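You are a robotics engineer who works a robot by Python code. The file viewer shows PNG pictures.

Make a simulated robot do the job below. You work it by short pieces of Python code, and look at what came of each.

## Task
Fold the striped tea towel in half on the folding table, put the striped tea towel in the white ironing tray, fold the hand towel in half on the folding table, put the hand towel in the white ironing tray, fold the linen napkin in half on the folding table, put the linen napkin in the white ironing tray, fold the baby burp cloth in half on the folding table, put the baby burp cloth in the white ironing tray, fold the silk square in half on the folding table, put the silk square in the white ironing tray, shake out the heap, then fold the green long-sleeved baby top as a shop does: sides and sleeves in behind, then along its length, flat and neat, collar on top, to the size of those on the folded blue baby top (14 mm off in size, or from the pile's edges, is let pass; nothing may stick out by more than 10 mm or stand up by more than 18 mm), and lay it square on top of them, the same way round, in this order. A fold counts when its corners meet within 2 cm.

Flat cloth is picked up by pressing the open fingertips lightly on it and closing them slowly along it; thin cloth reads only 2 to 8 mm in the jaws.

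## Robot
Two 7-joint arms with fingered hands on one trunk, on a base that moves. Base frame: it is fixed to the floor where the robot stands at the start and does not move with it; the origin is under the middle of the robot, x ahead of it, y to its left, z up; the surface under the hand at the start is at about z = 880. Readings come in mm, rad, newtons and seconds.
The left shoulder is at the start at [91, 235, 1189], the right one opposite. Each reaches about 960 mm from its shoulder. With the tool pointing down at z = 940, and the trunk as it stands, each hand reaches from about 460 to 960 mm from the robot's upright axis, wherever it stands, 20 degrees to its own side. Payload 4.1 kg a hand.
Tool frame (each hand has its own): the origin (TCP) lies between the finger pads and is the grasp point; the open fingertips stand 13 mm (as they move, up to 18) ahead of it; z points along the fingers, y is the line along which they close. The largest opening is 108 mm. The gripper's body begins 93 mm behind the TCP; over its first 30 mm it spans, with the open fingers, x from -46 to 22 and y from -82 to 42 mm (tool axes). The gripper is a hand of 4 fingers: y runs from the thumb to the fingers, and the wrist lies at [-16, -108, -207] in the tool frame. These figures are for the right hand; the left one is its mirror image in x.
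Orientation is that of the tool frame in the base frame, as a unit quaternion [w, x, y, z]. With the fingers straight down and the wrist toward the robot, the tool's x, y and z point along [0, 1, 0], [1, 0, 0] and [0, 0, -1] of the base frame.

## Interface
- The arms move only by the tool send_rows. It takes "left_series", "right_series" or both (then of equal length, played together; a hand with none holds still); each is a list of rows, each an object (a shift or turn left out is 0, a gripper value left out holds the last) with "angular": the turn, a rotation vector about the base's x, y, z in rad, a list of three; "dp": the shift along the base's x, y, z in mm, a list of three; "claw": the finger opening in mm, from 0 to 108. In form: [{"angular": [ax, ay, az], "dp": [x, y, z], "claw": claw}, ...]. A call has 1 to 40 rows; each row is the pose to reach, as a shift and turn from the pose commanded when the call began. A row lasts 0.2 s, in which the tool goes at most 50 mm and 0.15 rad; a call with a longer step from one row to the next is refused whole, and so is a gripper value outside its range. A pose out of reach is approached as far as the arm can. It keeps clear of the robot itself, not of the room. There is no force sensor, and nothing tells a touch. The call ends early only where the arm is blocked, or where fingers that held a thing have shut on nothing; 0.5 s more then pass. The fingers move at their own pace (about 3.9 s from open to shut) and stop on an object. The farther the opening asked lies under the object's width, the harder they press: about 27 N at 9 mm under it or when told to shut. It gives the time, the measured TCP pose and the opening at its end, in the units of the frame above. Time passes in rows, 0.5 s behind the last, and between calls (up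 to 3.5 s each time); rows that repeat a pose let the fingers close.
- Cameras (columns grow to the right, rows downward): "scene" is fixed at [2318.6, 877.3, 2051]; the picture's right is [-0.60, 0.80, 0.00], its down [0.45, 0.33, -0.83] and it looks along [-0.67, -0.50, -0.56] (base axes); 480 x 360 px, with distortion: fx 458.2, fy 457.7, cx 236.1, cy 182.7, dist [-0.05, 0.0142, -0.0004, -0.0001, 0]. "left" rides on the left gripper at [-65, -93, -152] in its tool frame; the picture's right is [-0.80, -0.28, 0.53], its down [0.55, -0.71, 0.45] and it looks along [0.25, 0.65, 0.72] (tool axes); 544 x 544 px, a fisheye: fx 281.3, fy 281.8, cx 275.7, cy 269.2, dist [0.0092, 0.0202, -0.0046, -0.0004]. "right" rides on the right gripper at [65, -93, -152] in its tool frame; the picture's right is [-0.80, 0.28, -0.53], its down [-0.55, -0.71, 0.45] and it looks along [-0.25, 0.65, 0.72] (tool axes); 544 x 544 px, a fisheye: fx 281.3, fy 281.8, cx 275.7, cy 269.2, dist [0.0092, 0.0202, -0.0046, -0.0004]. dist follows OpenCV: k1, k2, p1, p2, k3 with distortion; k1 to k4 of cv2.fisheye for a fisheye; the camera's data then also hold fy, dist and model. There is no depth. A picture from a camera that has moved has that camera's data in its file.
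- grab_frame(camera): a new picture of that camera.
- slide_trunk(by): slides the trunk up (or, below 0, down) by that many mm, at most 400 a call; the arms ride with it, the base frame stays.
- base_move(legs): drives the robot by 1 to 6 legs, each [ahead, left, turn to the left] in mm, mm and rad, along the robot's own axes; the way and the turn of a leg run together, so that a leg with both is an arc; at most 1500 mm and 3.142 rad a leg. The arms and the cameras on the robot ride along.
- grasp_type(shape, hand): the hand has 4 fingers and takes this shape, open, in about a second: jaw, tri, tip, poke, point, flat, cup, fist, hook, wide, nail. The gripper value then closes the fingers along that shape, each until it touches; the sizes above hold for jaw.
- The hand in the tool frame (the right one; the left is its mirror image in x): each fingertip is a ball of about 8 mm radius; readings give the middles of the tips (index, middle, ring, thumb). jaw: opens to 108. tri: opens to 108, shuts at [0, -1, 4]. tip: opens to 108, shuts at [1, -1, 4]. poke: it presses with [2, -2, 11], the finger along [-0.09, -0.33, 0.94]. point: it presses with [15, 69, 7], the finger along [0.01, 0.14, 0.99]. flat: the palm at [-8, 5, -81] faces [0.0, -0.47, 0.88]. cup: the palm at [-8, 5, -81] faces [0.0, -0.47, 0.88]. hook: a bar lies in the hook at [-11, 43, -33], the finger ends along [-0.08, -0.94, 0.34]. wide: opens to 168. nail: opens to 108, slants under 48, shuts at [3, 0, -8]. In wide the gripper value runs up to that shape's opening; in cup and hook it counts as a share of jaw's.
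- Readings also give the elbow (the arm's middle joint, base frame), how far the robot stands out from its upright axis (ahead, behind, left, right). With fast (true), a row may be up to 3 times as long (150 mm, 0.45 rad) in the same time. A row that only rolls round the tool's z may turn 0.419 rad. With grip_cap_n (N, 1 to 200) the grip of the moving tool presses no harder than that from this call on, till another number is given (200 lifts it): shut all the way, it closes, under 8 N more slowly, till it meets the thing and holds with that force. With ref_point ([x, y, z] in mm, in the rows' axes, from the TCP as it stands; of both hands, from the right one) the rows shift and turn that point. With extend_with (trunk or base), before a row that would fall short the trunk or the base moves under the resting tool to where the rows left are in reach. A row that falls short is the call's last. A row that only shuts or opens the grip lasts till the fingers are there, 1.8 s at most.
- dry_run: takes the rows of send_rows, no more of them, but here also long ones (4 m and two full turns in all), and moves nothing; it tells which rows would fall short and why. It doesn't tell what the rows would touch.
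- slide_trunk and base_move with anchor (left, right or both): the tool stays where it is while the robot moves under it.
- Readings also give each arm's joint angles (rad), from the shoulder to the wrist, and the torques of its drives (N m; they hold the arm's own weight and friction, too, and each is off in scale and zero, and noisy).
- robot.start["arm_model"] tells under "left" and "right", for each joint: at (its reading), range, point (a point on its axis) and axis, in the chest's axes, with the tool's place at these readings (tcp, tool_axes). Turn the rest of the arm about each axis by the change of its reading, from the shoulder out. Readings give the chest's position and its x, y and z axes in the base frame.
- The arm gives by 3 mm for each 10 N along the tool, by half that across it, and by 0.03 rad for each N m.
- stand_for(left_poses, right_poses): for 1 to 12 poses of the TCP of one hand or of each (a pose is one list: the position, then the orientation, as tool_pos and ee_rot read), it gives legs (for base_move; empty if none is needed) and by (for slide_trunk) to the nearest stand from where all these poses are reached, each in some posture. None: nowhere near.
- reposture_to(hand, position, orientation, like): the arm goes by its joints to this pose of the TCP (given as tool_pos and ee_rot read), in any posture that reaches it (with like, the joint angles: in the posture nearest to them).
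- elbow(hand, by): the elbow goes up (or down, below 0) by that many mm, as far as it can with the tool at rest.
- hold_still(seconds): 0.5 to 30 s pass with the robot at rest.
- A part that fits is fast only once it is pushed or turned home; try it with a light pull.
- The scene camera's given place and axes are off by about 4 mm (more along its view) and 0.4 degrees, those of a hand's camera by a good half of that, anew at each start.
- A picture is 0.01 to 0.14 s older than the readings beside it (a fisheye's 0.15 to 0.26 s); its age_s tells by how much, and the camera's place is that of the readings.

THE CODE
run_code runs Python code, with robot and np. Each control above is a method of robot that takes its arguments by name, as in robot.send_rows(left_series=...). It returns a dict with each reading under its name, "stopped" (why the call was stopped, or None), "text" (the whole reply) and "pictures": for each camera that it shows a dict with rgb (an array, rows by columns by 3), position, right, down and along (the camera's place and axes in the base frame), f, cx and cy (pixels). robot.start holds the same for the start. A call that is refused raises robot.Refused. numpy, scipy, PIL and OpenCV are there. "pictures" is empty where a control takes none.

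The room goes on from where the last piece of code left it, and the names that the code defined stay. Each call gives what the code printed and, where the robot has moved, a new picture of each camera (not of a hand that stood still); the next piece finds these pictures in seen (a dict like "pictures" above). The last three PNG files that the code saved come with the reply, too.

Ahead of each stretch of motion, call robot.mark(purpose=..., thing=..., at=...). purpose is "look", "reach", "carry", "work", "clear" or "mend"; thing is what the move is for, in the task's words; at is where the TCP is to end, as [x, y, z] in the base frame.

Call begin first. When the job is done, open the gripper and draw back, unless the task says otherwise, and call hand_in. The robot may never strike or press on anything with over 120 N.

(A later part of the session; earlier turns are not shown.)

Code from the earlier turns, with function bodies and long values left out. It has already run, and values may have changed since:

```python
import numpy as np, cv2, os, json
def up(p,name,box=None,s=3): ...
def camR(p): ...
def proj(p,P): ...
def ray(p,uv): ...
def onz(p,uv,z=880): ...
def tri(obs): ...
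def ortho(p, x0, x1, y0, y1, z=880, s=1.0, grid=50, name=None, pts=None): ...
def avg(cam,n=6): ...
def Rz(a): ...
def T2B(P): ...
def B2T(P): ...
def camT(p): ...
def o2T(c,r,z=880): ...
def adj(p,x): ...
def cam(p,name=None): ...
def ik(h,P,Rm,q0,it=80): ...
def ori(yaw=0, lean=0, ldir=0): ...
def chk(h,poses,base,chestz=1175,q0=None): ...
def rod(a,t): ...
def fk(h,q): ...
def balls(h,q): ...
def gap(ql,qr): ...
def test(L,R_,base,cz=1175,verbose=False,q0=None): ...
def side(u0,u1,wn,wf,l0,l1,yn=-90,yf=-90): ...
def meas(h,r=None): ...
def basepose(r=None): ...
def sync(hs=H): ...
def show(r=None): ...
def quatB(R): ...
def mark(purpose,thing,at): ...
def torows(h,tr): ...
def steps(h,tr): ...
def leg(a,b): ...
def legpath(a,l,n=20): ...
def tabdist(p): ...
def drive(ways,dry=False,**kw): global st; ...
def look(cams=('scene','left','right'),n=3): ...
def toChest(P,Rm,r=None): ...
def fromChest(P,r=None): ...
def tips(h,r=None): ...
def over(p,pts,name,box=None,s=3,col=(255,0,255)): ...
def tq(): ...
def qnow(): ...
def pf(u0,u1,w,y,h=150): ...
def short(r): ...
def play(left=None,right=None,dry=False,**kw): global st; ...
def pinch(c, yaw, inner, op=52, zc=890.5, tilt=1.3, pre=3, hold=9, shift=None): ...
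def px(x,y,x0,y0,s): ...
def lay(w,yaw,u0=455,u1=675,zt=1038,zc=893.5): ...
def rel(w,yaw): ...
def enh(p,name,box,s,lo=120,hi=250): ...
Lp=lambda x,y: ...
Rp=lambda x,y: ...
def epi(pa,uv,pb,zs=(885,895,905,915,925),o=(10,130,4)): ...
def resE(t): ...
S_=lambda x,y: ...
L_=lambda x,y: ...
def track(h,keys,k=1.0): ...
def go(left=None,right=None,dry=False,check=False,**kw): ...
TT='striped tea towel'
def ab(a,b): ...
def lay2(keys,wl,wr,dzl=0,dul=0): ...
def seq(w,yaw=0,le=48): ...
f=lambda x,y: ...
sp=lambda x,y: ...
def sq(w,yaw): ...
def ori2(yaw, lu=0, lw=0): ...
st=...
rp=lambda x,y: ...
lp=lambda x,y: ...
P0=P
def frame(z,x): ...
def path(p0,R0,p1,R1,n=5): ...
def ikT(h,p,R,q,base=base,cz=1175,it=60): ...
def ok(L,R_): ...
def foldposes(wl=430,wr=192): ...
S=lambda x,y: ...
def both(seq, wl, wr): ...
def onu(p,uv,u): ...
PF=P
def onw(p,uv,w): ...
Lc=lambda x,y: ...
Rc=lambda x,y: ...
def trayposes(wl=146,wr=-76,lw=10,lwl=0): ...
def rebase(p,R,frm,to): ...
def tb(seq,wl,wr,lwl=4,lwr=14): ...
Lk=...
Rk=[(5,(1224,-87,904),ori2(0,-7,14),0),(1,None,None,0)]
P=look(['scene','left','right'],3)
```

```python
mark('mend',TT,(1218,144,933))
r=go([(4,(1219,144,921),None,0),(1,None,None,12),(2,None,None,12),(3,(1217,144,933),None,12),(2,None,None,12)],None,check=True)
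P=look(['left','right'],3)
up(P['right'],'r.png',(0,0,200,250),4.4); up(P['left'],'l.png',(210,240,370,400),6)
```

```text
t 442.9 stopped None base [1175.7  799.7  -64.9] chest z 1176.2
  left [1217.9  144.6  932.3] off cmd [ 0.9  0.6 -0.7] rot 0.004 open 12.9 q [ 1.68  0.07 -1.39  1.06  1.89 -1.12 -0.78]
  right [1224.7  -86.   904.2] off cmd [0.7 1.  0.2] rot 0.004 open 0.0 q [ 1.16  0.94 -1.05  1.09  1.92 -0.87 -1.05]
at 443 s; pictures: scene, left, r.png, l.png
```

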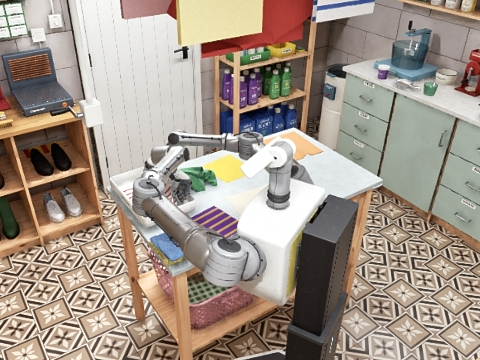

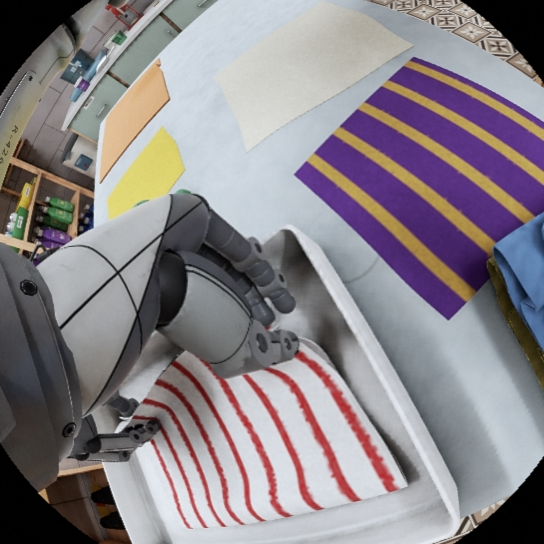

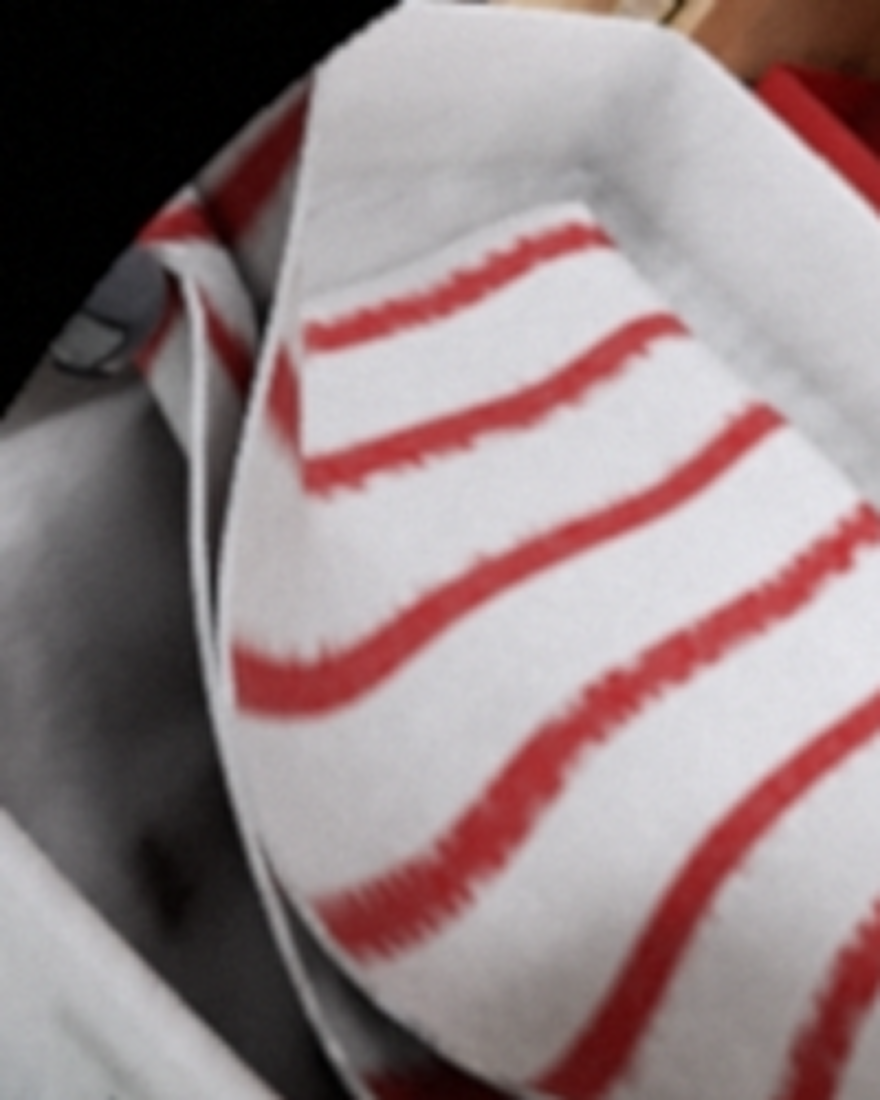

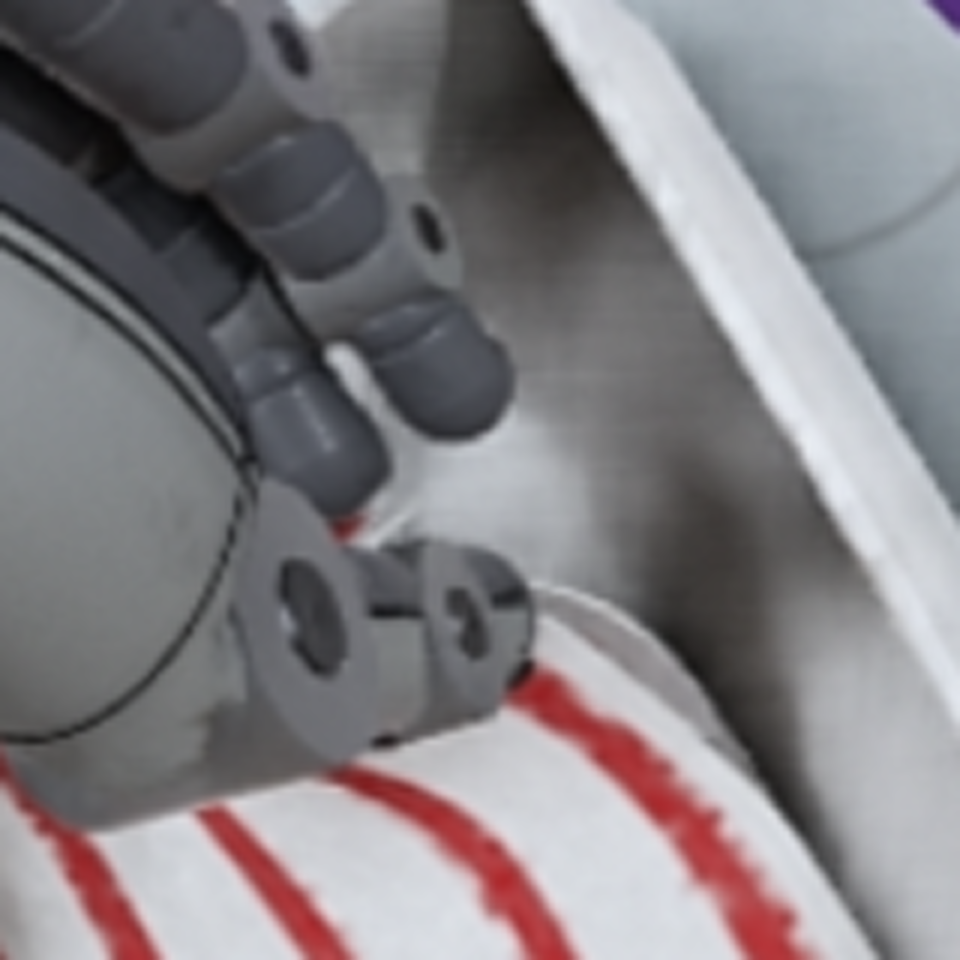

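```python
mark('mend',TT,(1216,134,939))
r=go([(2,(1215,144,939),None,13),(3,(1216,134,939),None,13),(2,None,None,13)],None,check=True)
P=look(['left','right'],3)
up(P['right'],'r.png',(0,0,200,250),4.4); up(P['left'],'l.png',(210,240,370,400),6)
```

```text
t 445.0 stopped None base [1175.7  799.7  -64.9] chest z 1176.2
  left [1217.   134.8  938.6] off cmd [ 1.   0.8 -0.4] rot 0.004 open 12.9 q [ 1.69  0.03 -1.36  0.98  1.9  -1.16 -0.83]
  right [1224.6  -86.1  904.2] off cmd [0.6 0.9 0.2] rot 0.004 open 0.0 q [ 1.16  0.94 -1.05  1.09  1.92 -0.87 -1.05]
at 445 s; pictures: scene, left, r.png, l.png
```

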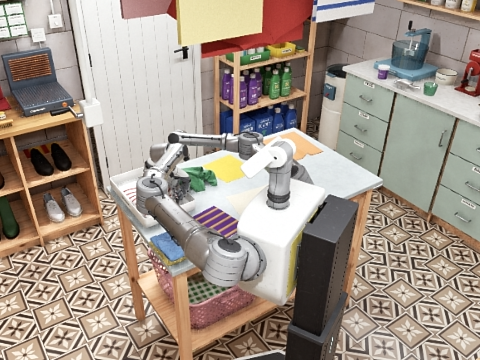

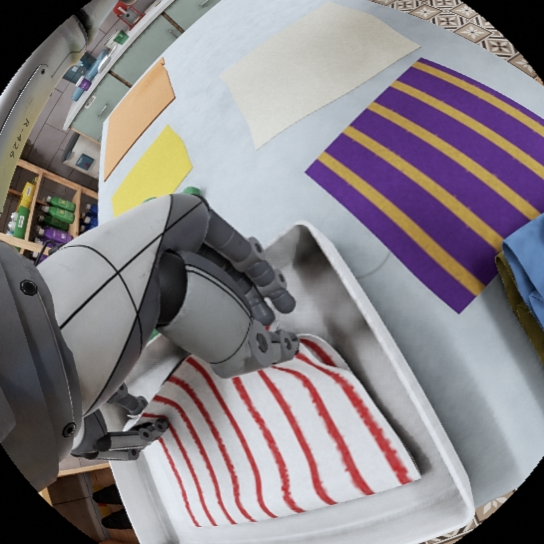

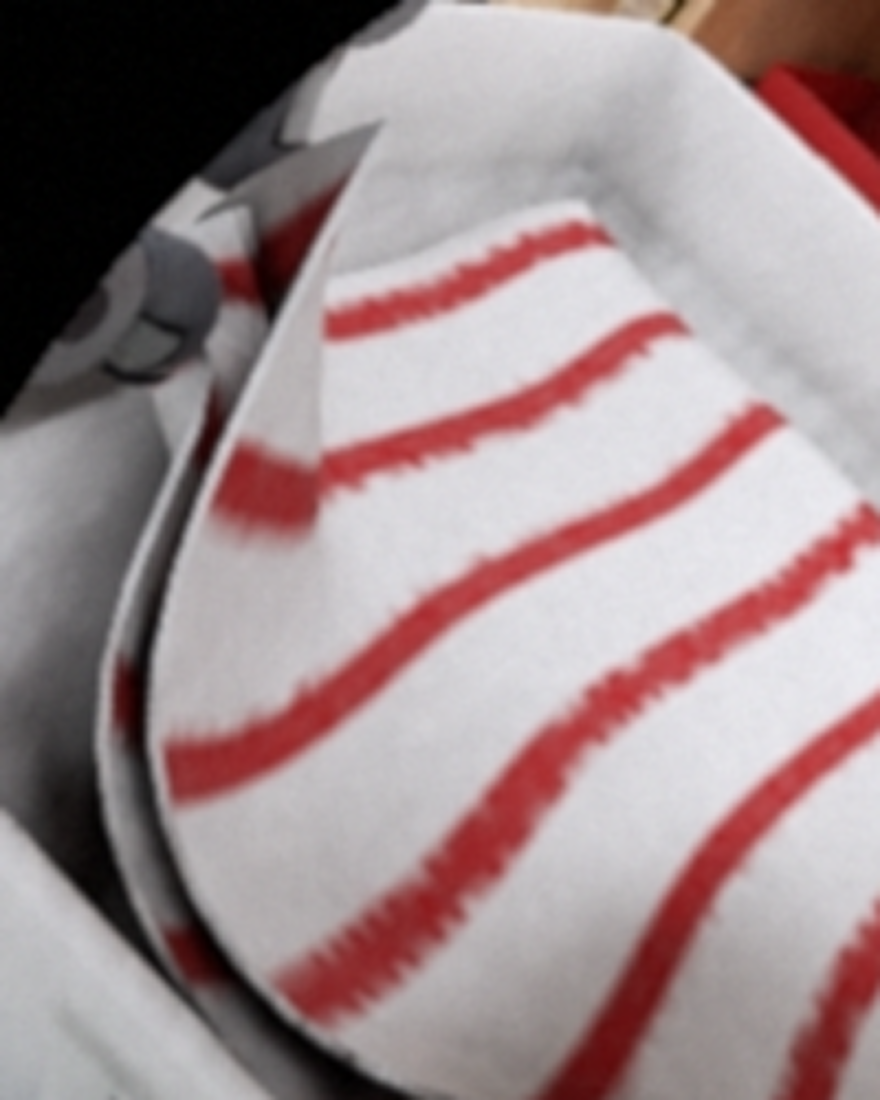

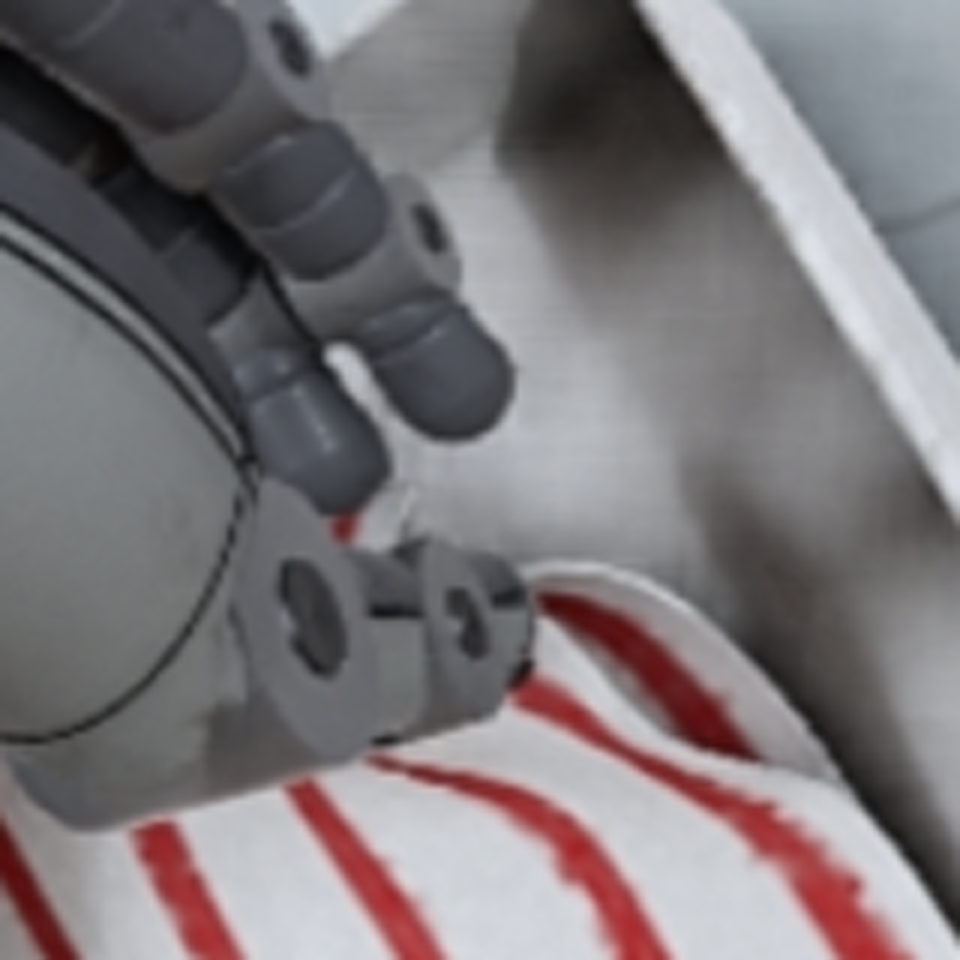

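```python
mark('clear',TT,(1225,-80,975))
Lk=[(3,(1213,152,941),None,13),(4,(1210,152,975),None,20),(2,(1215,152,990),None,20),(2,None,None,20)]
Rk=[(1,None,None,14),(2,None,None,14),(3,(1216,-86,920),None,14),(3,(1212,-84,975),None,20),(2,None,None,20)]
r=go(Lk,Rk,check=True)
P=look(['scene','left','right'],4)
up(P['right'],'r.png',(0,50,400,450),2.5); up(P['left'],'l.png',(90,200,450,540),2.8); ortho(P['left'],1130,1440,-200,230,888,2.2,50,'o.png')
```

```text
t 447.5 stopped None base [1175.7  799.7  -64.9] chest z 1175.7
  left [1215.4  152.4  989.6] off cmd [ 0.4  0.4 -0.4] rot 0.004 open 20.4 q [ 1.76  0.12 -1.36  1.12  1.95 -1.16 -0.74]
  right [1212.6  -83.2  974.8] off cmd [ 0.6  0.8 -0.2] rot 0.004 open 20.2 q [ 1.24  1.03 -1.06  1.18  1.95 -0.93 -0.97]
at 448 s; pictures: scene, right, left, r.png, l.png, o.png
```

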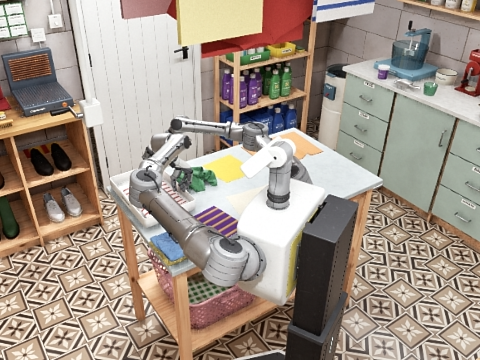

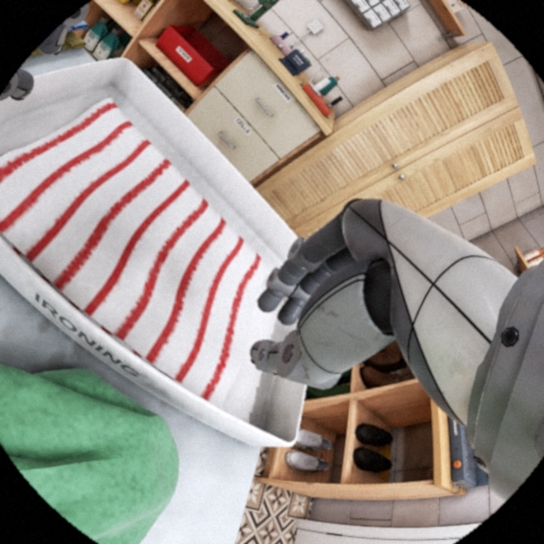

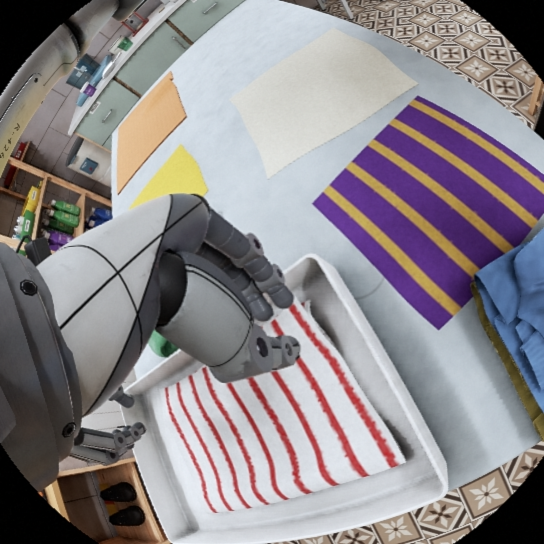

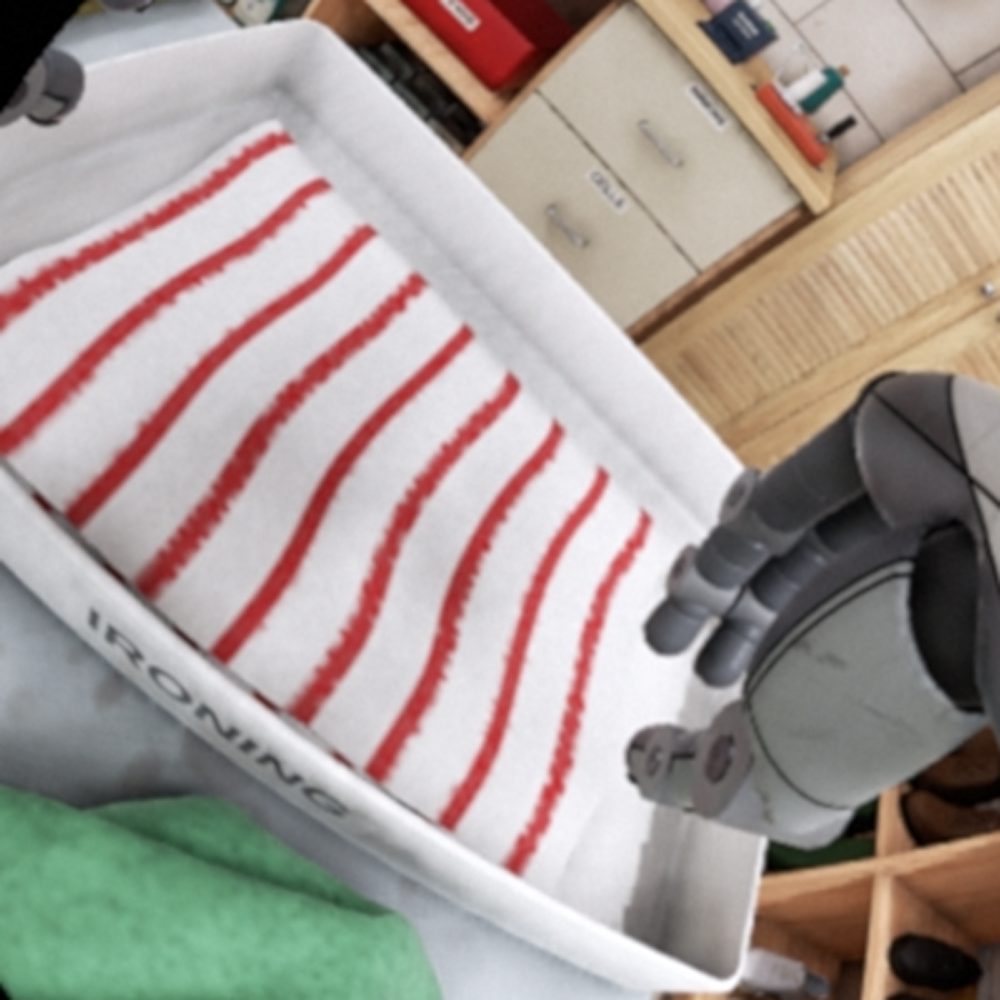

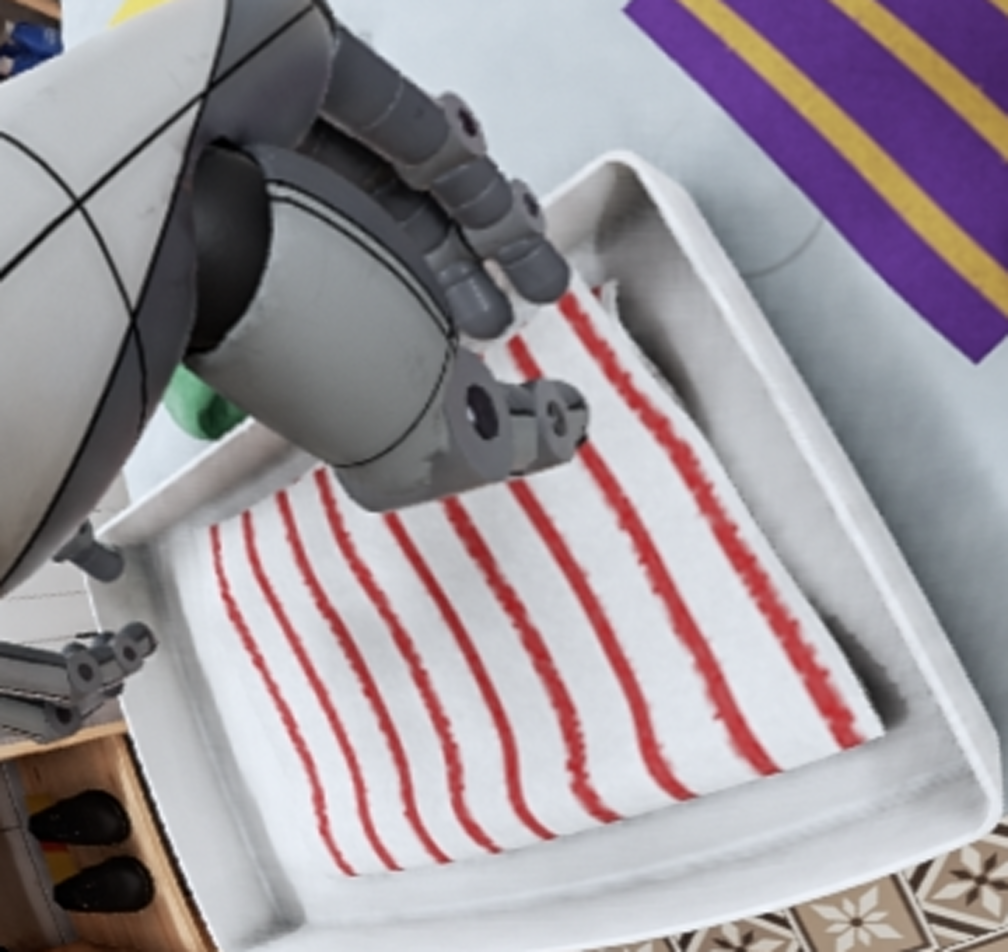

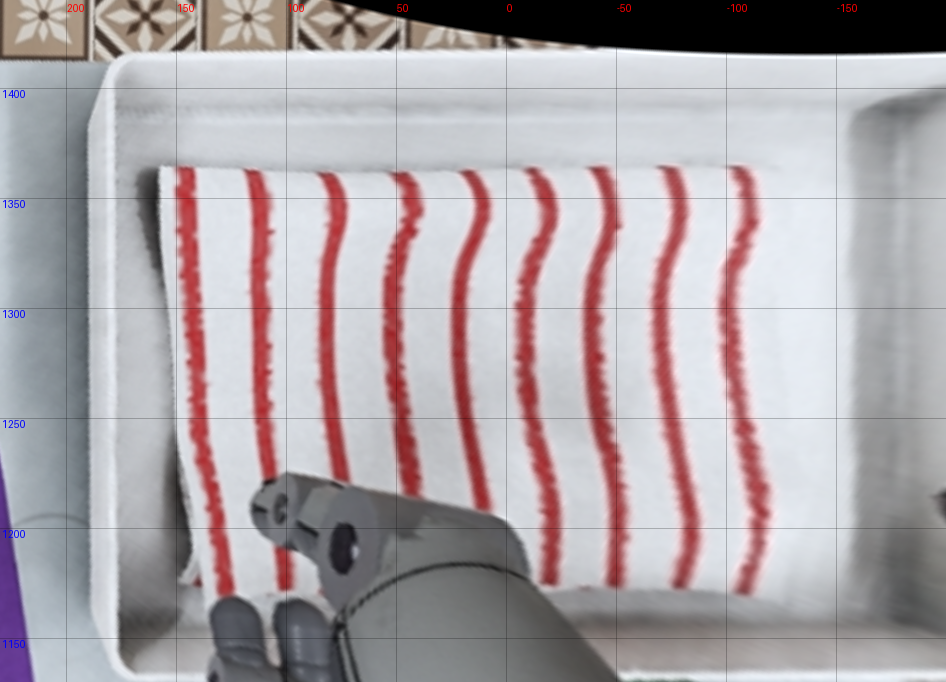

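```python
mark('clear',TT,(1170,-60,1020))
r=go([(4,(1165,140,1015),None,20),(2,None,None,20)],[(4,(1200,-70,1030),ori2(0,0,10),20),(2,None,None,20)],check=True)
P=look(['left','right'],5)
ortho(P['left'],1140,1290,60,210,888,6,25,'o.png');ortho(P['left'],1130,1440,-200,230,888,2.2,50,'o2.png'); up(P['right'],'r.png',(0,100,400,500),2.5)
```

```text
t 449.1 stopped None base [1175.7  799.7  -64.9] chest z 1175.6
  left [1165.3  140.  1014.6] off cmd [ 0.3 -0.  -0.4] rot 0.003 open 20.4 q [ 1.83 -0.04 -1.29  0.89  1.96 -1.24 -0.78]
  right [1199.9  -68.5 1030. ] off cmd [-0.1  1.5  0. ] rot 0.001 open 20.2 q [ 1.38  1.05 -1.12  1.18  1.93 -1.1  -0.84]
at 449 s; pictures: scene, right, left, o.png, o2.png, r.png
```

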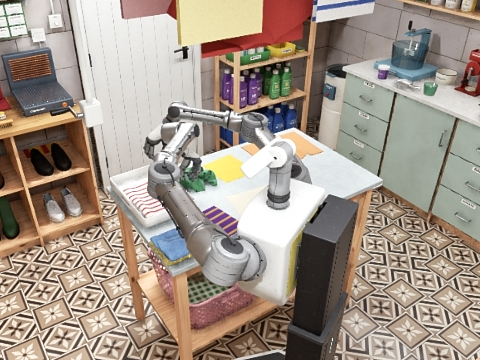

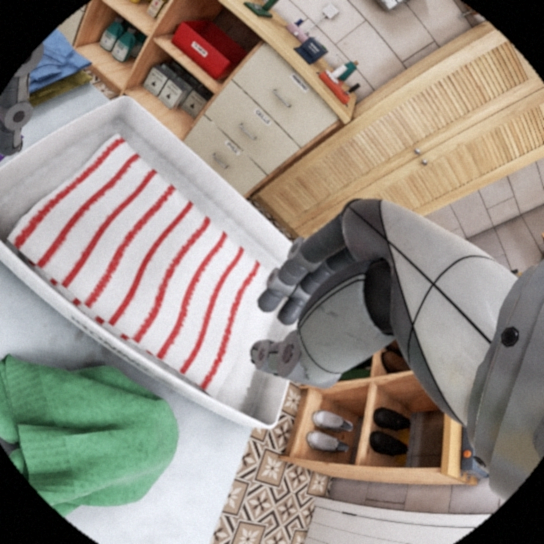

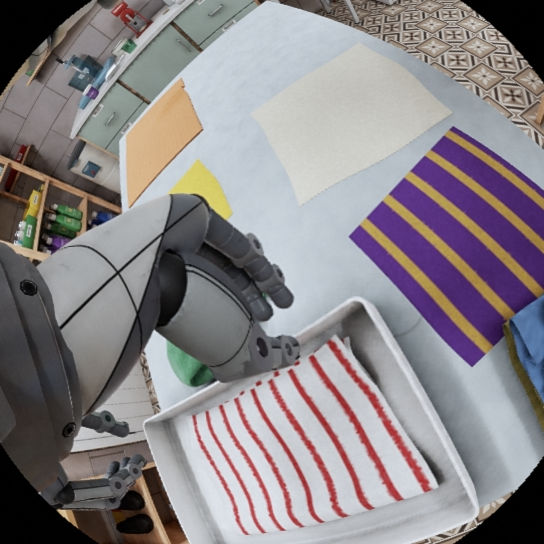

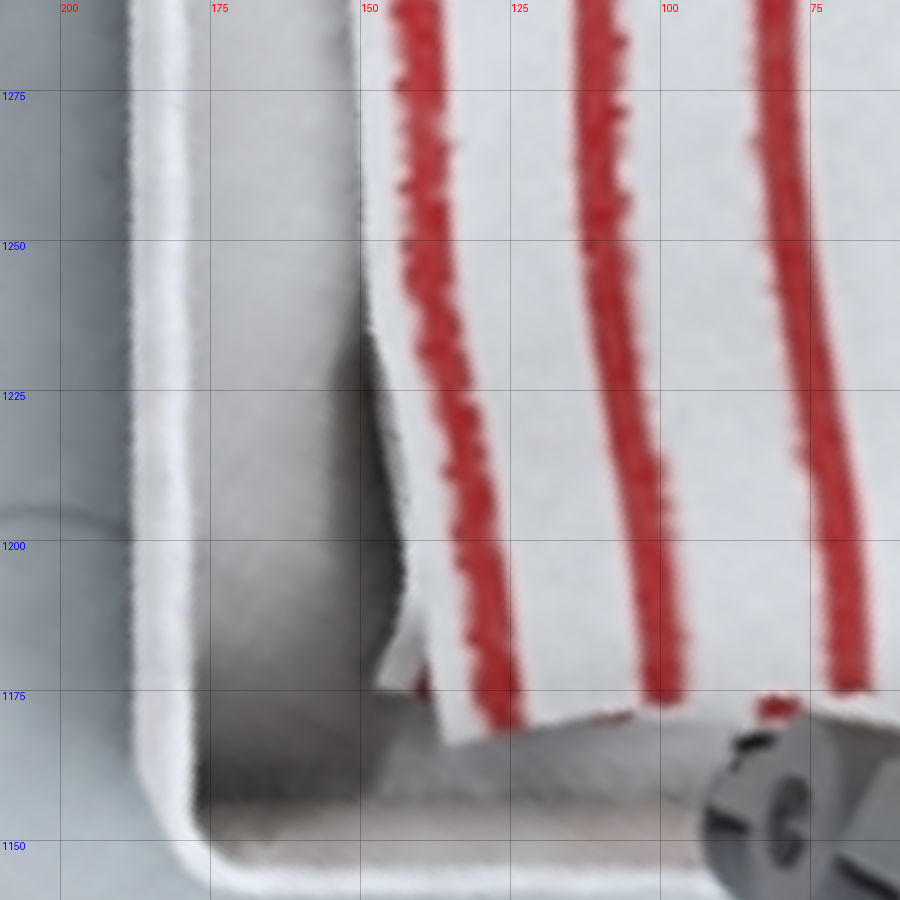

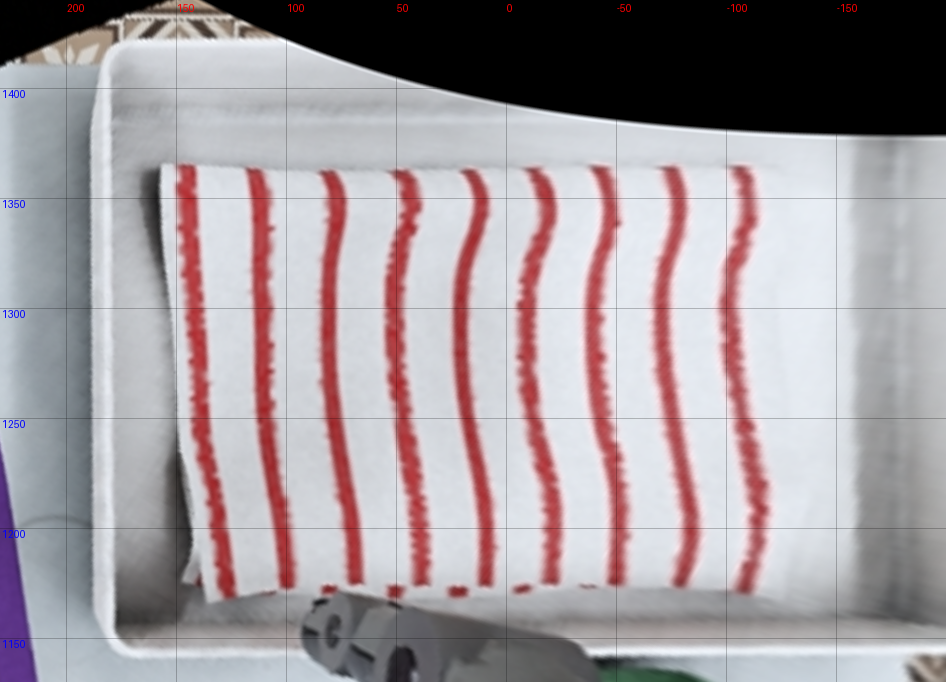

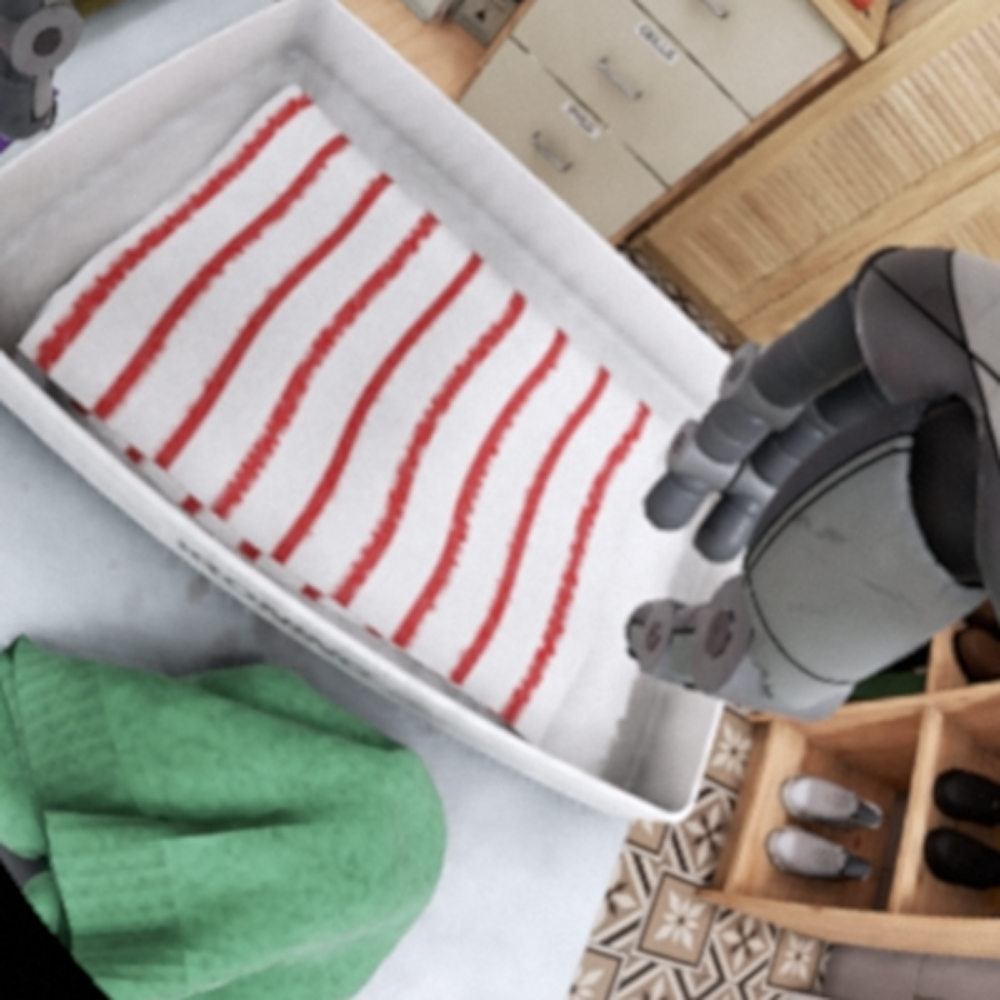

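```python
PTT=P
q0={'left':np.array(st['left_joint angles']),'right':np.array(st['right_joint angles'])}
def htposes(wl=98,wr=-122):
    seq=[((380,960),0),((380,891),0),((312,891),0),((270,900),55),((300,875),55),((330,1000),30),((268,1230),10),((268,1165),10),((365,1160),10),((555,990),0),((460,1040),12),((300,902),42)]
    return [((p[0],wl,p[1]),ori(180,l,180)) for p,l in seq],[((p[0],wr,p[1]),ori(0,l,180)) for p,l in seq]
HL,HR=htposes()
def raildist(b): return np.hypot(max(210-b[0],0),max(b[1]-452,0))
for b in [(-80,580,-55),(-60,620,-60),(-40,650,-60),(-100,560,-50),(-110,520,-50),(-110,450,-45),(-90,560,-60),(0,700,-62),(-120,400,-40),(-120,300,-35)]:
    print(b,round(raildist(b)),test(HL,None,b,q0=q0)[:2],test(None,HR,b,q0=q0)[:2],test(HL,HR,b,q0=q0)[2])
ortho(P['left'],280,1000,-200,250,883,1.3,50,'o.png')
```

```text
(-80, 580, -55) 317 (20, np.float64(0.03)) (121, np.float64(0.41)) 98
(-60, 620, -60) 318 (19, np.float64(0.04)) (150, np.float64(0.44)) 87
(-40, 650, -60) 319 (397, np.float64(0.02)) (154, np.float64(0.39)) 53
(-100, 560, -50) 328 (305, np.float64(0.02)) (976, np.float64(0.02)) -14
(-110, 520, -50) 327 (18, np.float64(0.03)) (925, np.float64(0.02)) -30
(-110, 450, -45) 320 (0, np.float64(0.13)) (875, np.float64(0.02)) -24
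(-90, 560, -60) 319 (0, np.float64(0.15)) (137, np.float64(0.36)) 92
(0, 700, -62) 325 (44, np.float64(0.11)) (170, np.float64(0.11)) 77
(-120, 400, -40) 330 (0, np.float64(0.13)) (0, np.float64(0.4)) 108
(-120, 300, -35) 330 (0, np.float64(0.09)) (0, np.float64(0.14)) 108
at 449 s; pictures: o.png
```

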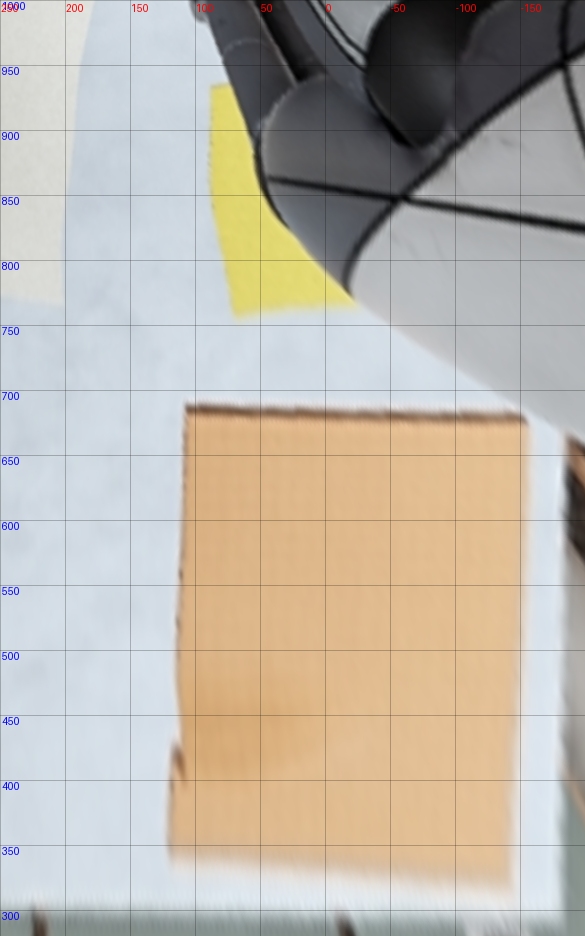

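```python
HL,HR=htposes(100,-122)
for b in [(-90,560,-60),(-80,580,-55),(-80,590,-62),(-100,540,-60),(-110,500,-55),(-120,400,-45),(-120,450,-52),(-120,400,-52)]:
    print(b,round(raildist(b)),test(HL[:7],None,b,q0=q0)[:2],test(None,HR[:7],b,q0=q0)[:2],test(HL[:7],HR[:7],b,q0=q0)[2])
print(test(HL[:7],HR[:7],(-100,540,-60),q0=q0,verbose=True))
ortho(P0['scene'],280,760,-220,200,884,1.8,50,'o.png'); ortho(PF['left'],280,760,-220,200,884,1.8,50,'o2.png'); ortho(PF['right'],280,760,-220,200,884,1.8,50,'o3.png')
```

```text
(-90, 560, -60) 319 (0, np.float64(0.42)) (0, np.float64(0.42)) 110
(-80, 580, -55) 317 (0, np.float64(0.38)) (0, np.float64(0.72)) 110
(-80, 590, -62) 321 (0, np.float64(0.4)) (536, np.float64(0.02)) -50
(-100, 540, -60) 322 (0, np.float64(0.42)) (0, np.float64(0.37)) 110
(-110, 500, -55) 324 (0, np.float64(0.43)) (0, np.float64(0.82)) 110
(-120, 400, -45) 330 (0, np.float64(0.27)) (0, np.float64(0.54)) 110
(-120, 450, -52) 330 (0, np.float64(0.33)) (0, np.float64(0.74)) 110
(-120, 400, -52) 330 (0, np.float64(0.17)) (0, np.float64(0.64)) 110
   left [380 100 960] 0 0.61 [ 1.36  0.99 -1.21  1.53  2.23 -1.4  -1.34] [ 396.  463. 1204.]
   right [ 380 -122  960] 0 0.65 [ 1.55  0.25 -1.26  0.75  1.74 -0.93 -0.32] [ 468. -184. 1185.]
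   left [380 100 891] 0 0.68 [ 1.26  0.94 -1.24  1.5   2.16 -1.33 -1.4 ] [ 399.  458. 1168.]
   right [ 380 -122  891] 0 0.58 [ 1.47  0.17 -1.26  0.65  1.71 -0.87 -0.41] [ 462. -167. 1146.]
   left [312 100 891] 0 0.75 [ 1.28  0.92 -1.26  1.68  2.12 -1.21 -1.23] [ 404.  451. 1168.]
   right [ 312 -122  891] 0 0.87 [ 1.41  0.47 -1.36  1.15  1.61 -0.79 -0.14] [ 465. -284. 1152.]
   left [270 100 900] 0 0.52 [ 1.63  0.61 -1.72  1.99  1.42 -1.42 -0.37] [ 461.  310. 1242.]
   right [ 270 -122  900] 0 1.01 [ 1.12  0.74 -1.55  1.45  1.22  0.51  0.12] [ 409. -411. 1079.]
   left [300 100 875] 0 0.55 [ 1.59  0.64 -1.76  1.96  1.36 -1.38 -0.42] [ 458.  327. 1227.]
   right [ 300 -122  875] 0 0.98 [ 1.12  0.63 -1.59  1.3   1.19  0.56  0.16] [ 420. -374. 1062.]
   left [ 330  100 1000] 0 0.61 [ 1.66  0.94 -1.48  1.9   1.87 -1.31 -0.85] [ 411.  417. 1290.]
   right [ 330 -122 1000] 0 0.67 [ 1.65  0.69 -1.9   1.45  1.28  0.16  0.55] [ 452. -339. 1254.]
   left [ 268  100 1230] 0 0.42 [ 1.88  0.95 -1.19  1.57  2.4  -1.58 -0.92] [ 389.  400. 1369.]
   right [ 268 -122 1230] 0 0.37 [ 2.11  0.73 -2.19  1.05 -0.04  0.8   2.19] [ 401. -309. 1410.]
(0, np.float64(0.37), 110)
at 449 s; pictures: o.png, o2.png, o3.png
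```

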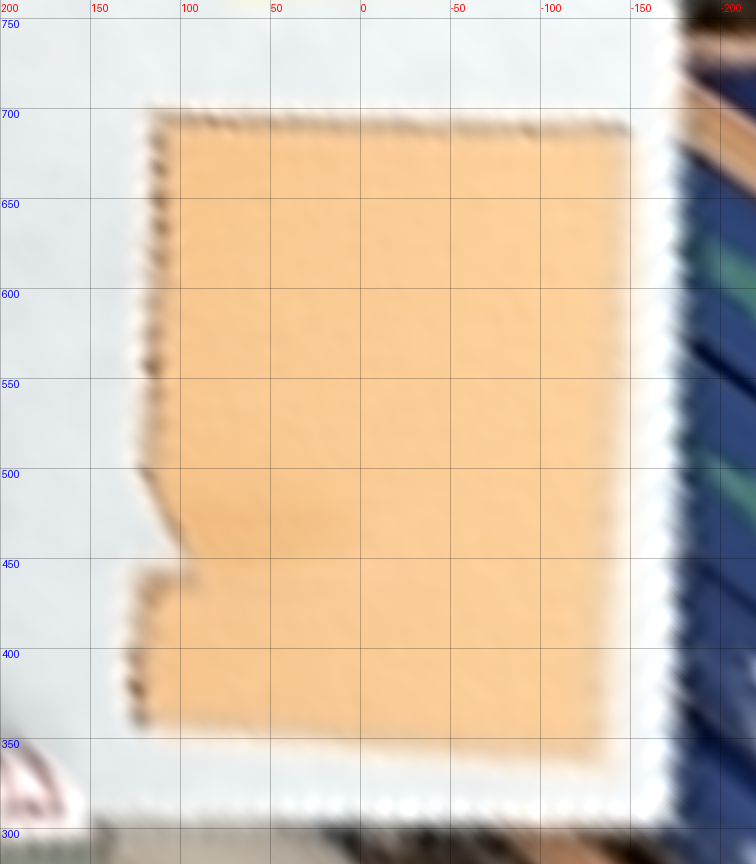

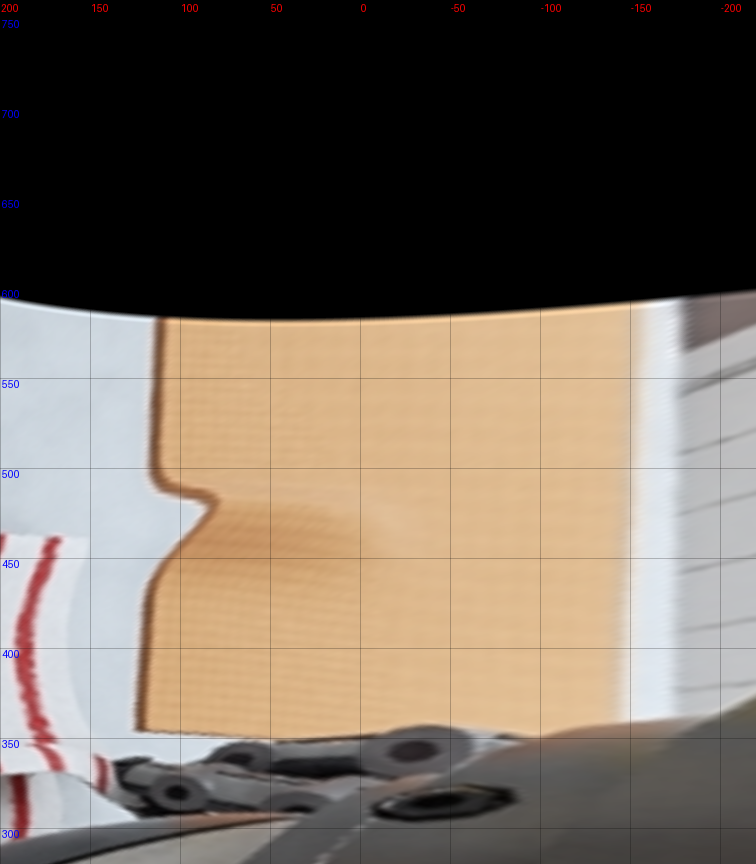

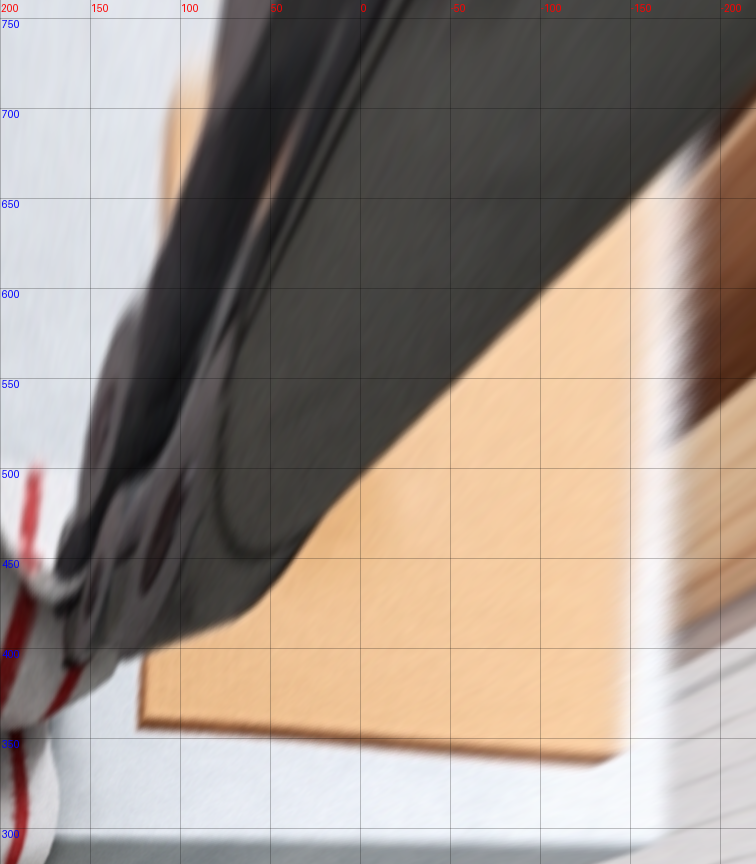

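```python
HT='hand towel'
mark('reach',HT,(390,100,950))
drive([(70,865,-60),(-85,575,-56)])
if not st['stopped']:
    Lk=[(12,(398,100,950),ori(180,0,180),14),(2,None,None,14)]; Rk=[(12,(378,-108,950),ori(0,0,180),14),(2,None,None,14)]
    r=go(Lk,Rk,check=True)
    P=look(['scene','left','right'],3)
    ortho(P['left'],260,720,-220,200,884,2,50,'o.png'); ortho(P['right'],260,720,-220,200,884,2,50,'o2.png')
```

```text
leg [-5.6931e+02 -9.5053e+02  9.0000e-02] least distance to the table 329.0
leg [ 1.6383e+02 -2.8518e+02  7.0000e-02] least distance to the table 390.0
t 457.1 stopped None base [-78.8 569.9 -55.8] chest z 1175.6
  left [  17.3  -84.9 1014.8] off cmd [0. 0. 0.] rot 0.000 open 20.4 q [ 1.83 -0.04 -1.29  0.89  1.96 -1.24 -0.78]
  right [  84.6 -285.6 1030. ] off cmd [0. 0. 0.] rot 0.000 open 20.2 q [ 1.38  1.05 -1.12  1.18  1.93 -1.1  -0.84]
t 461.3 stopped None base [-78.8 570.1 -55.8] chest z 1176.9
  left [397.8 100.7 950.1] off cmd [-0.2  0.7  0.1] rot 0.006 open 15.1 q [ 1.39  0.8  -1.19  1.37  2.18 -1.44 -1.37]
  right [ 377.3 -107.3  950.3] off cmd [-0.7  0.7  0.3] rot 0.006 open 12.8 q [ 1.48  0.5  -1.31  1.07  1.67 -0.87 -0.16]
at 461 s; pictures: scene, right, left, o.png, o2.png
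```

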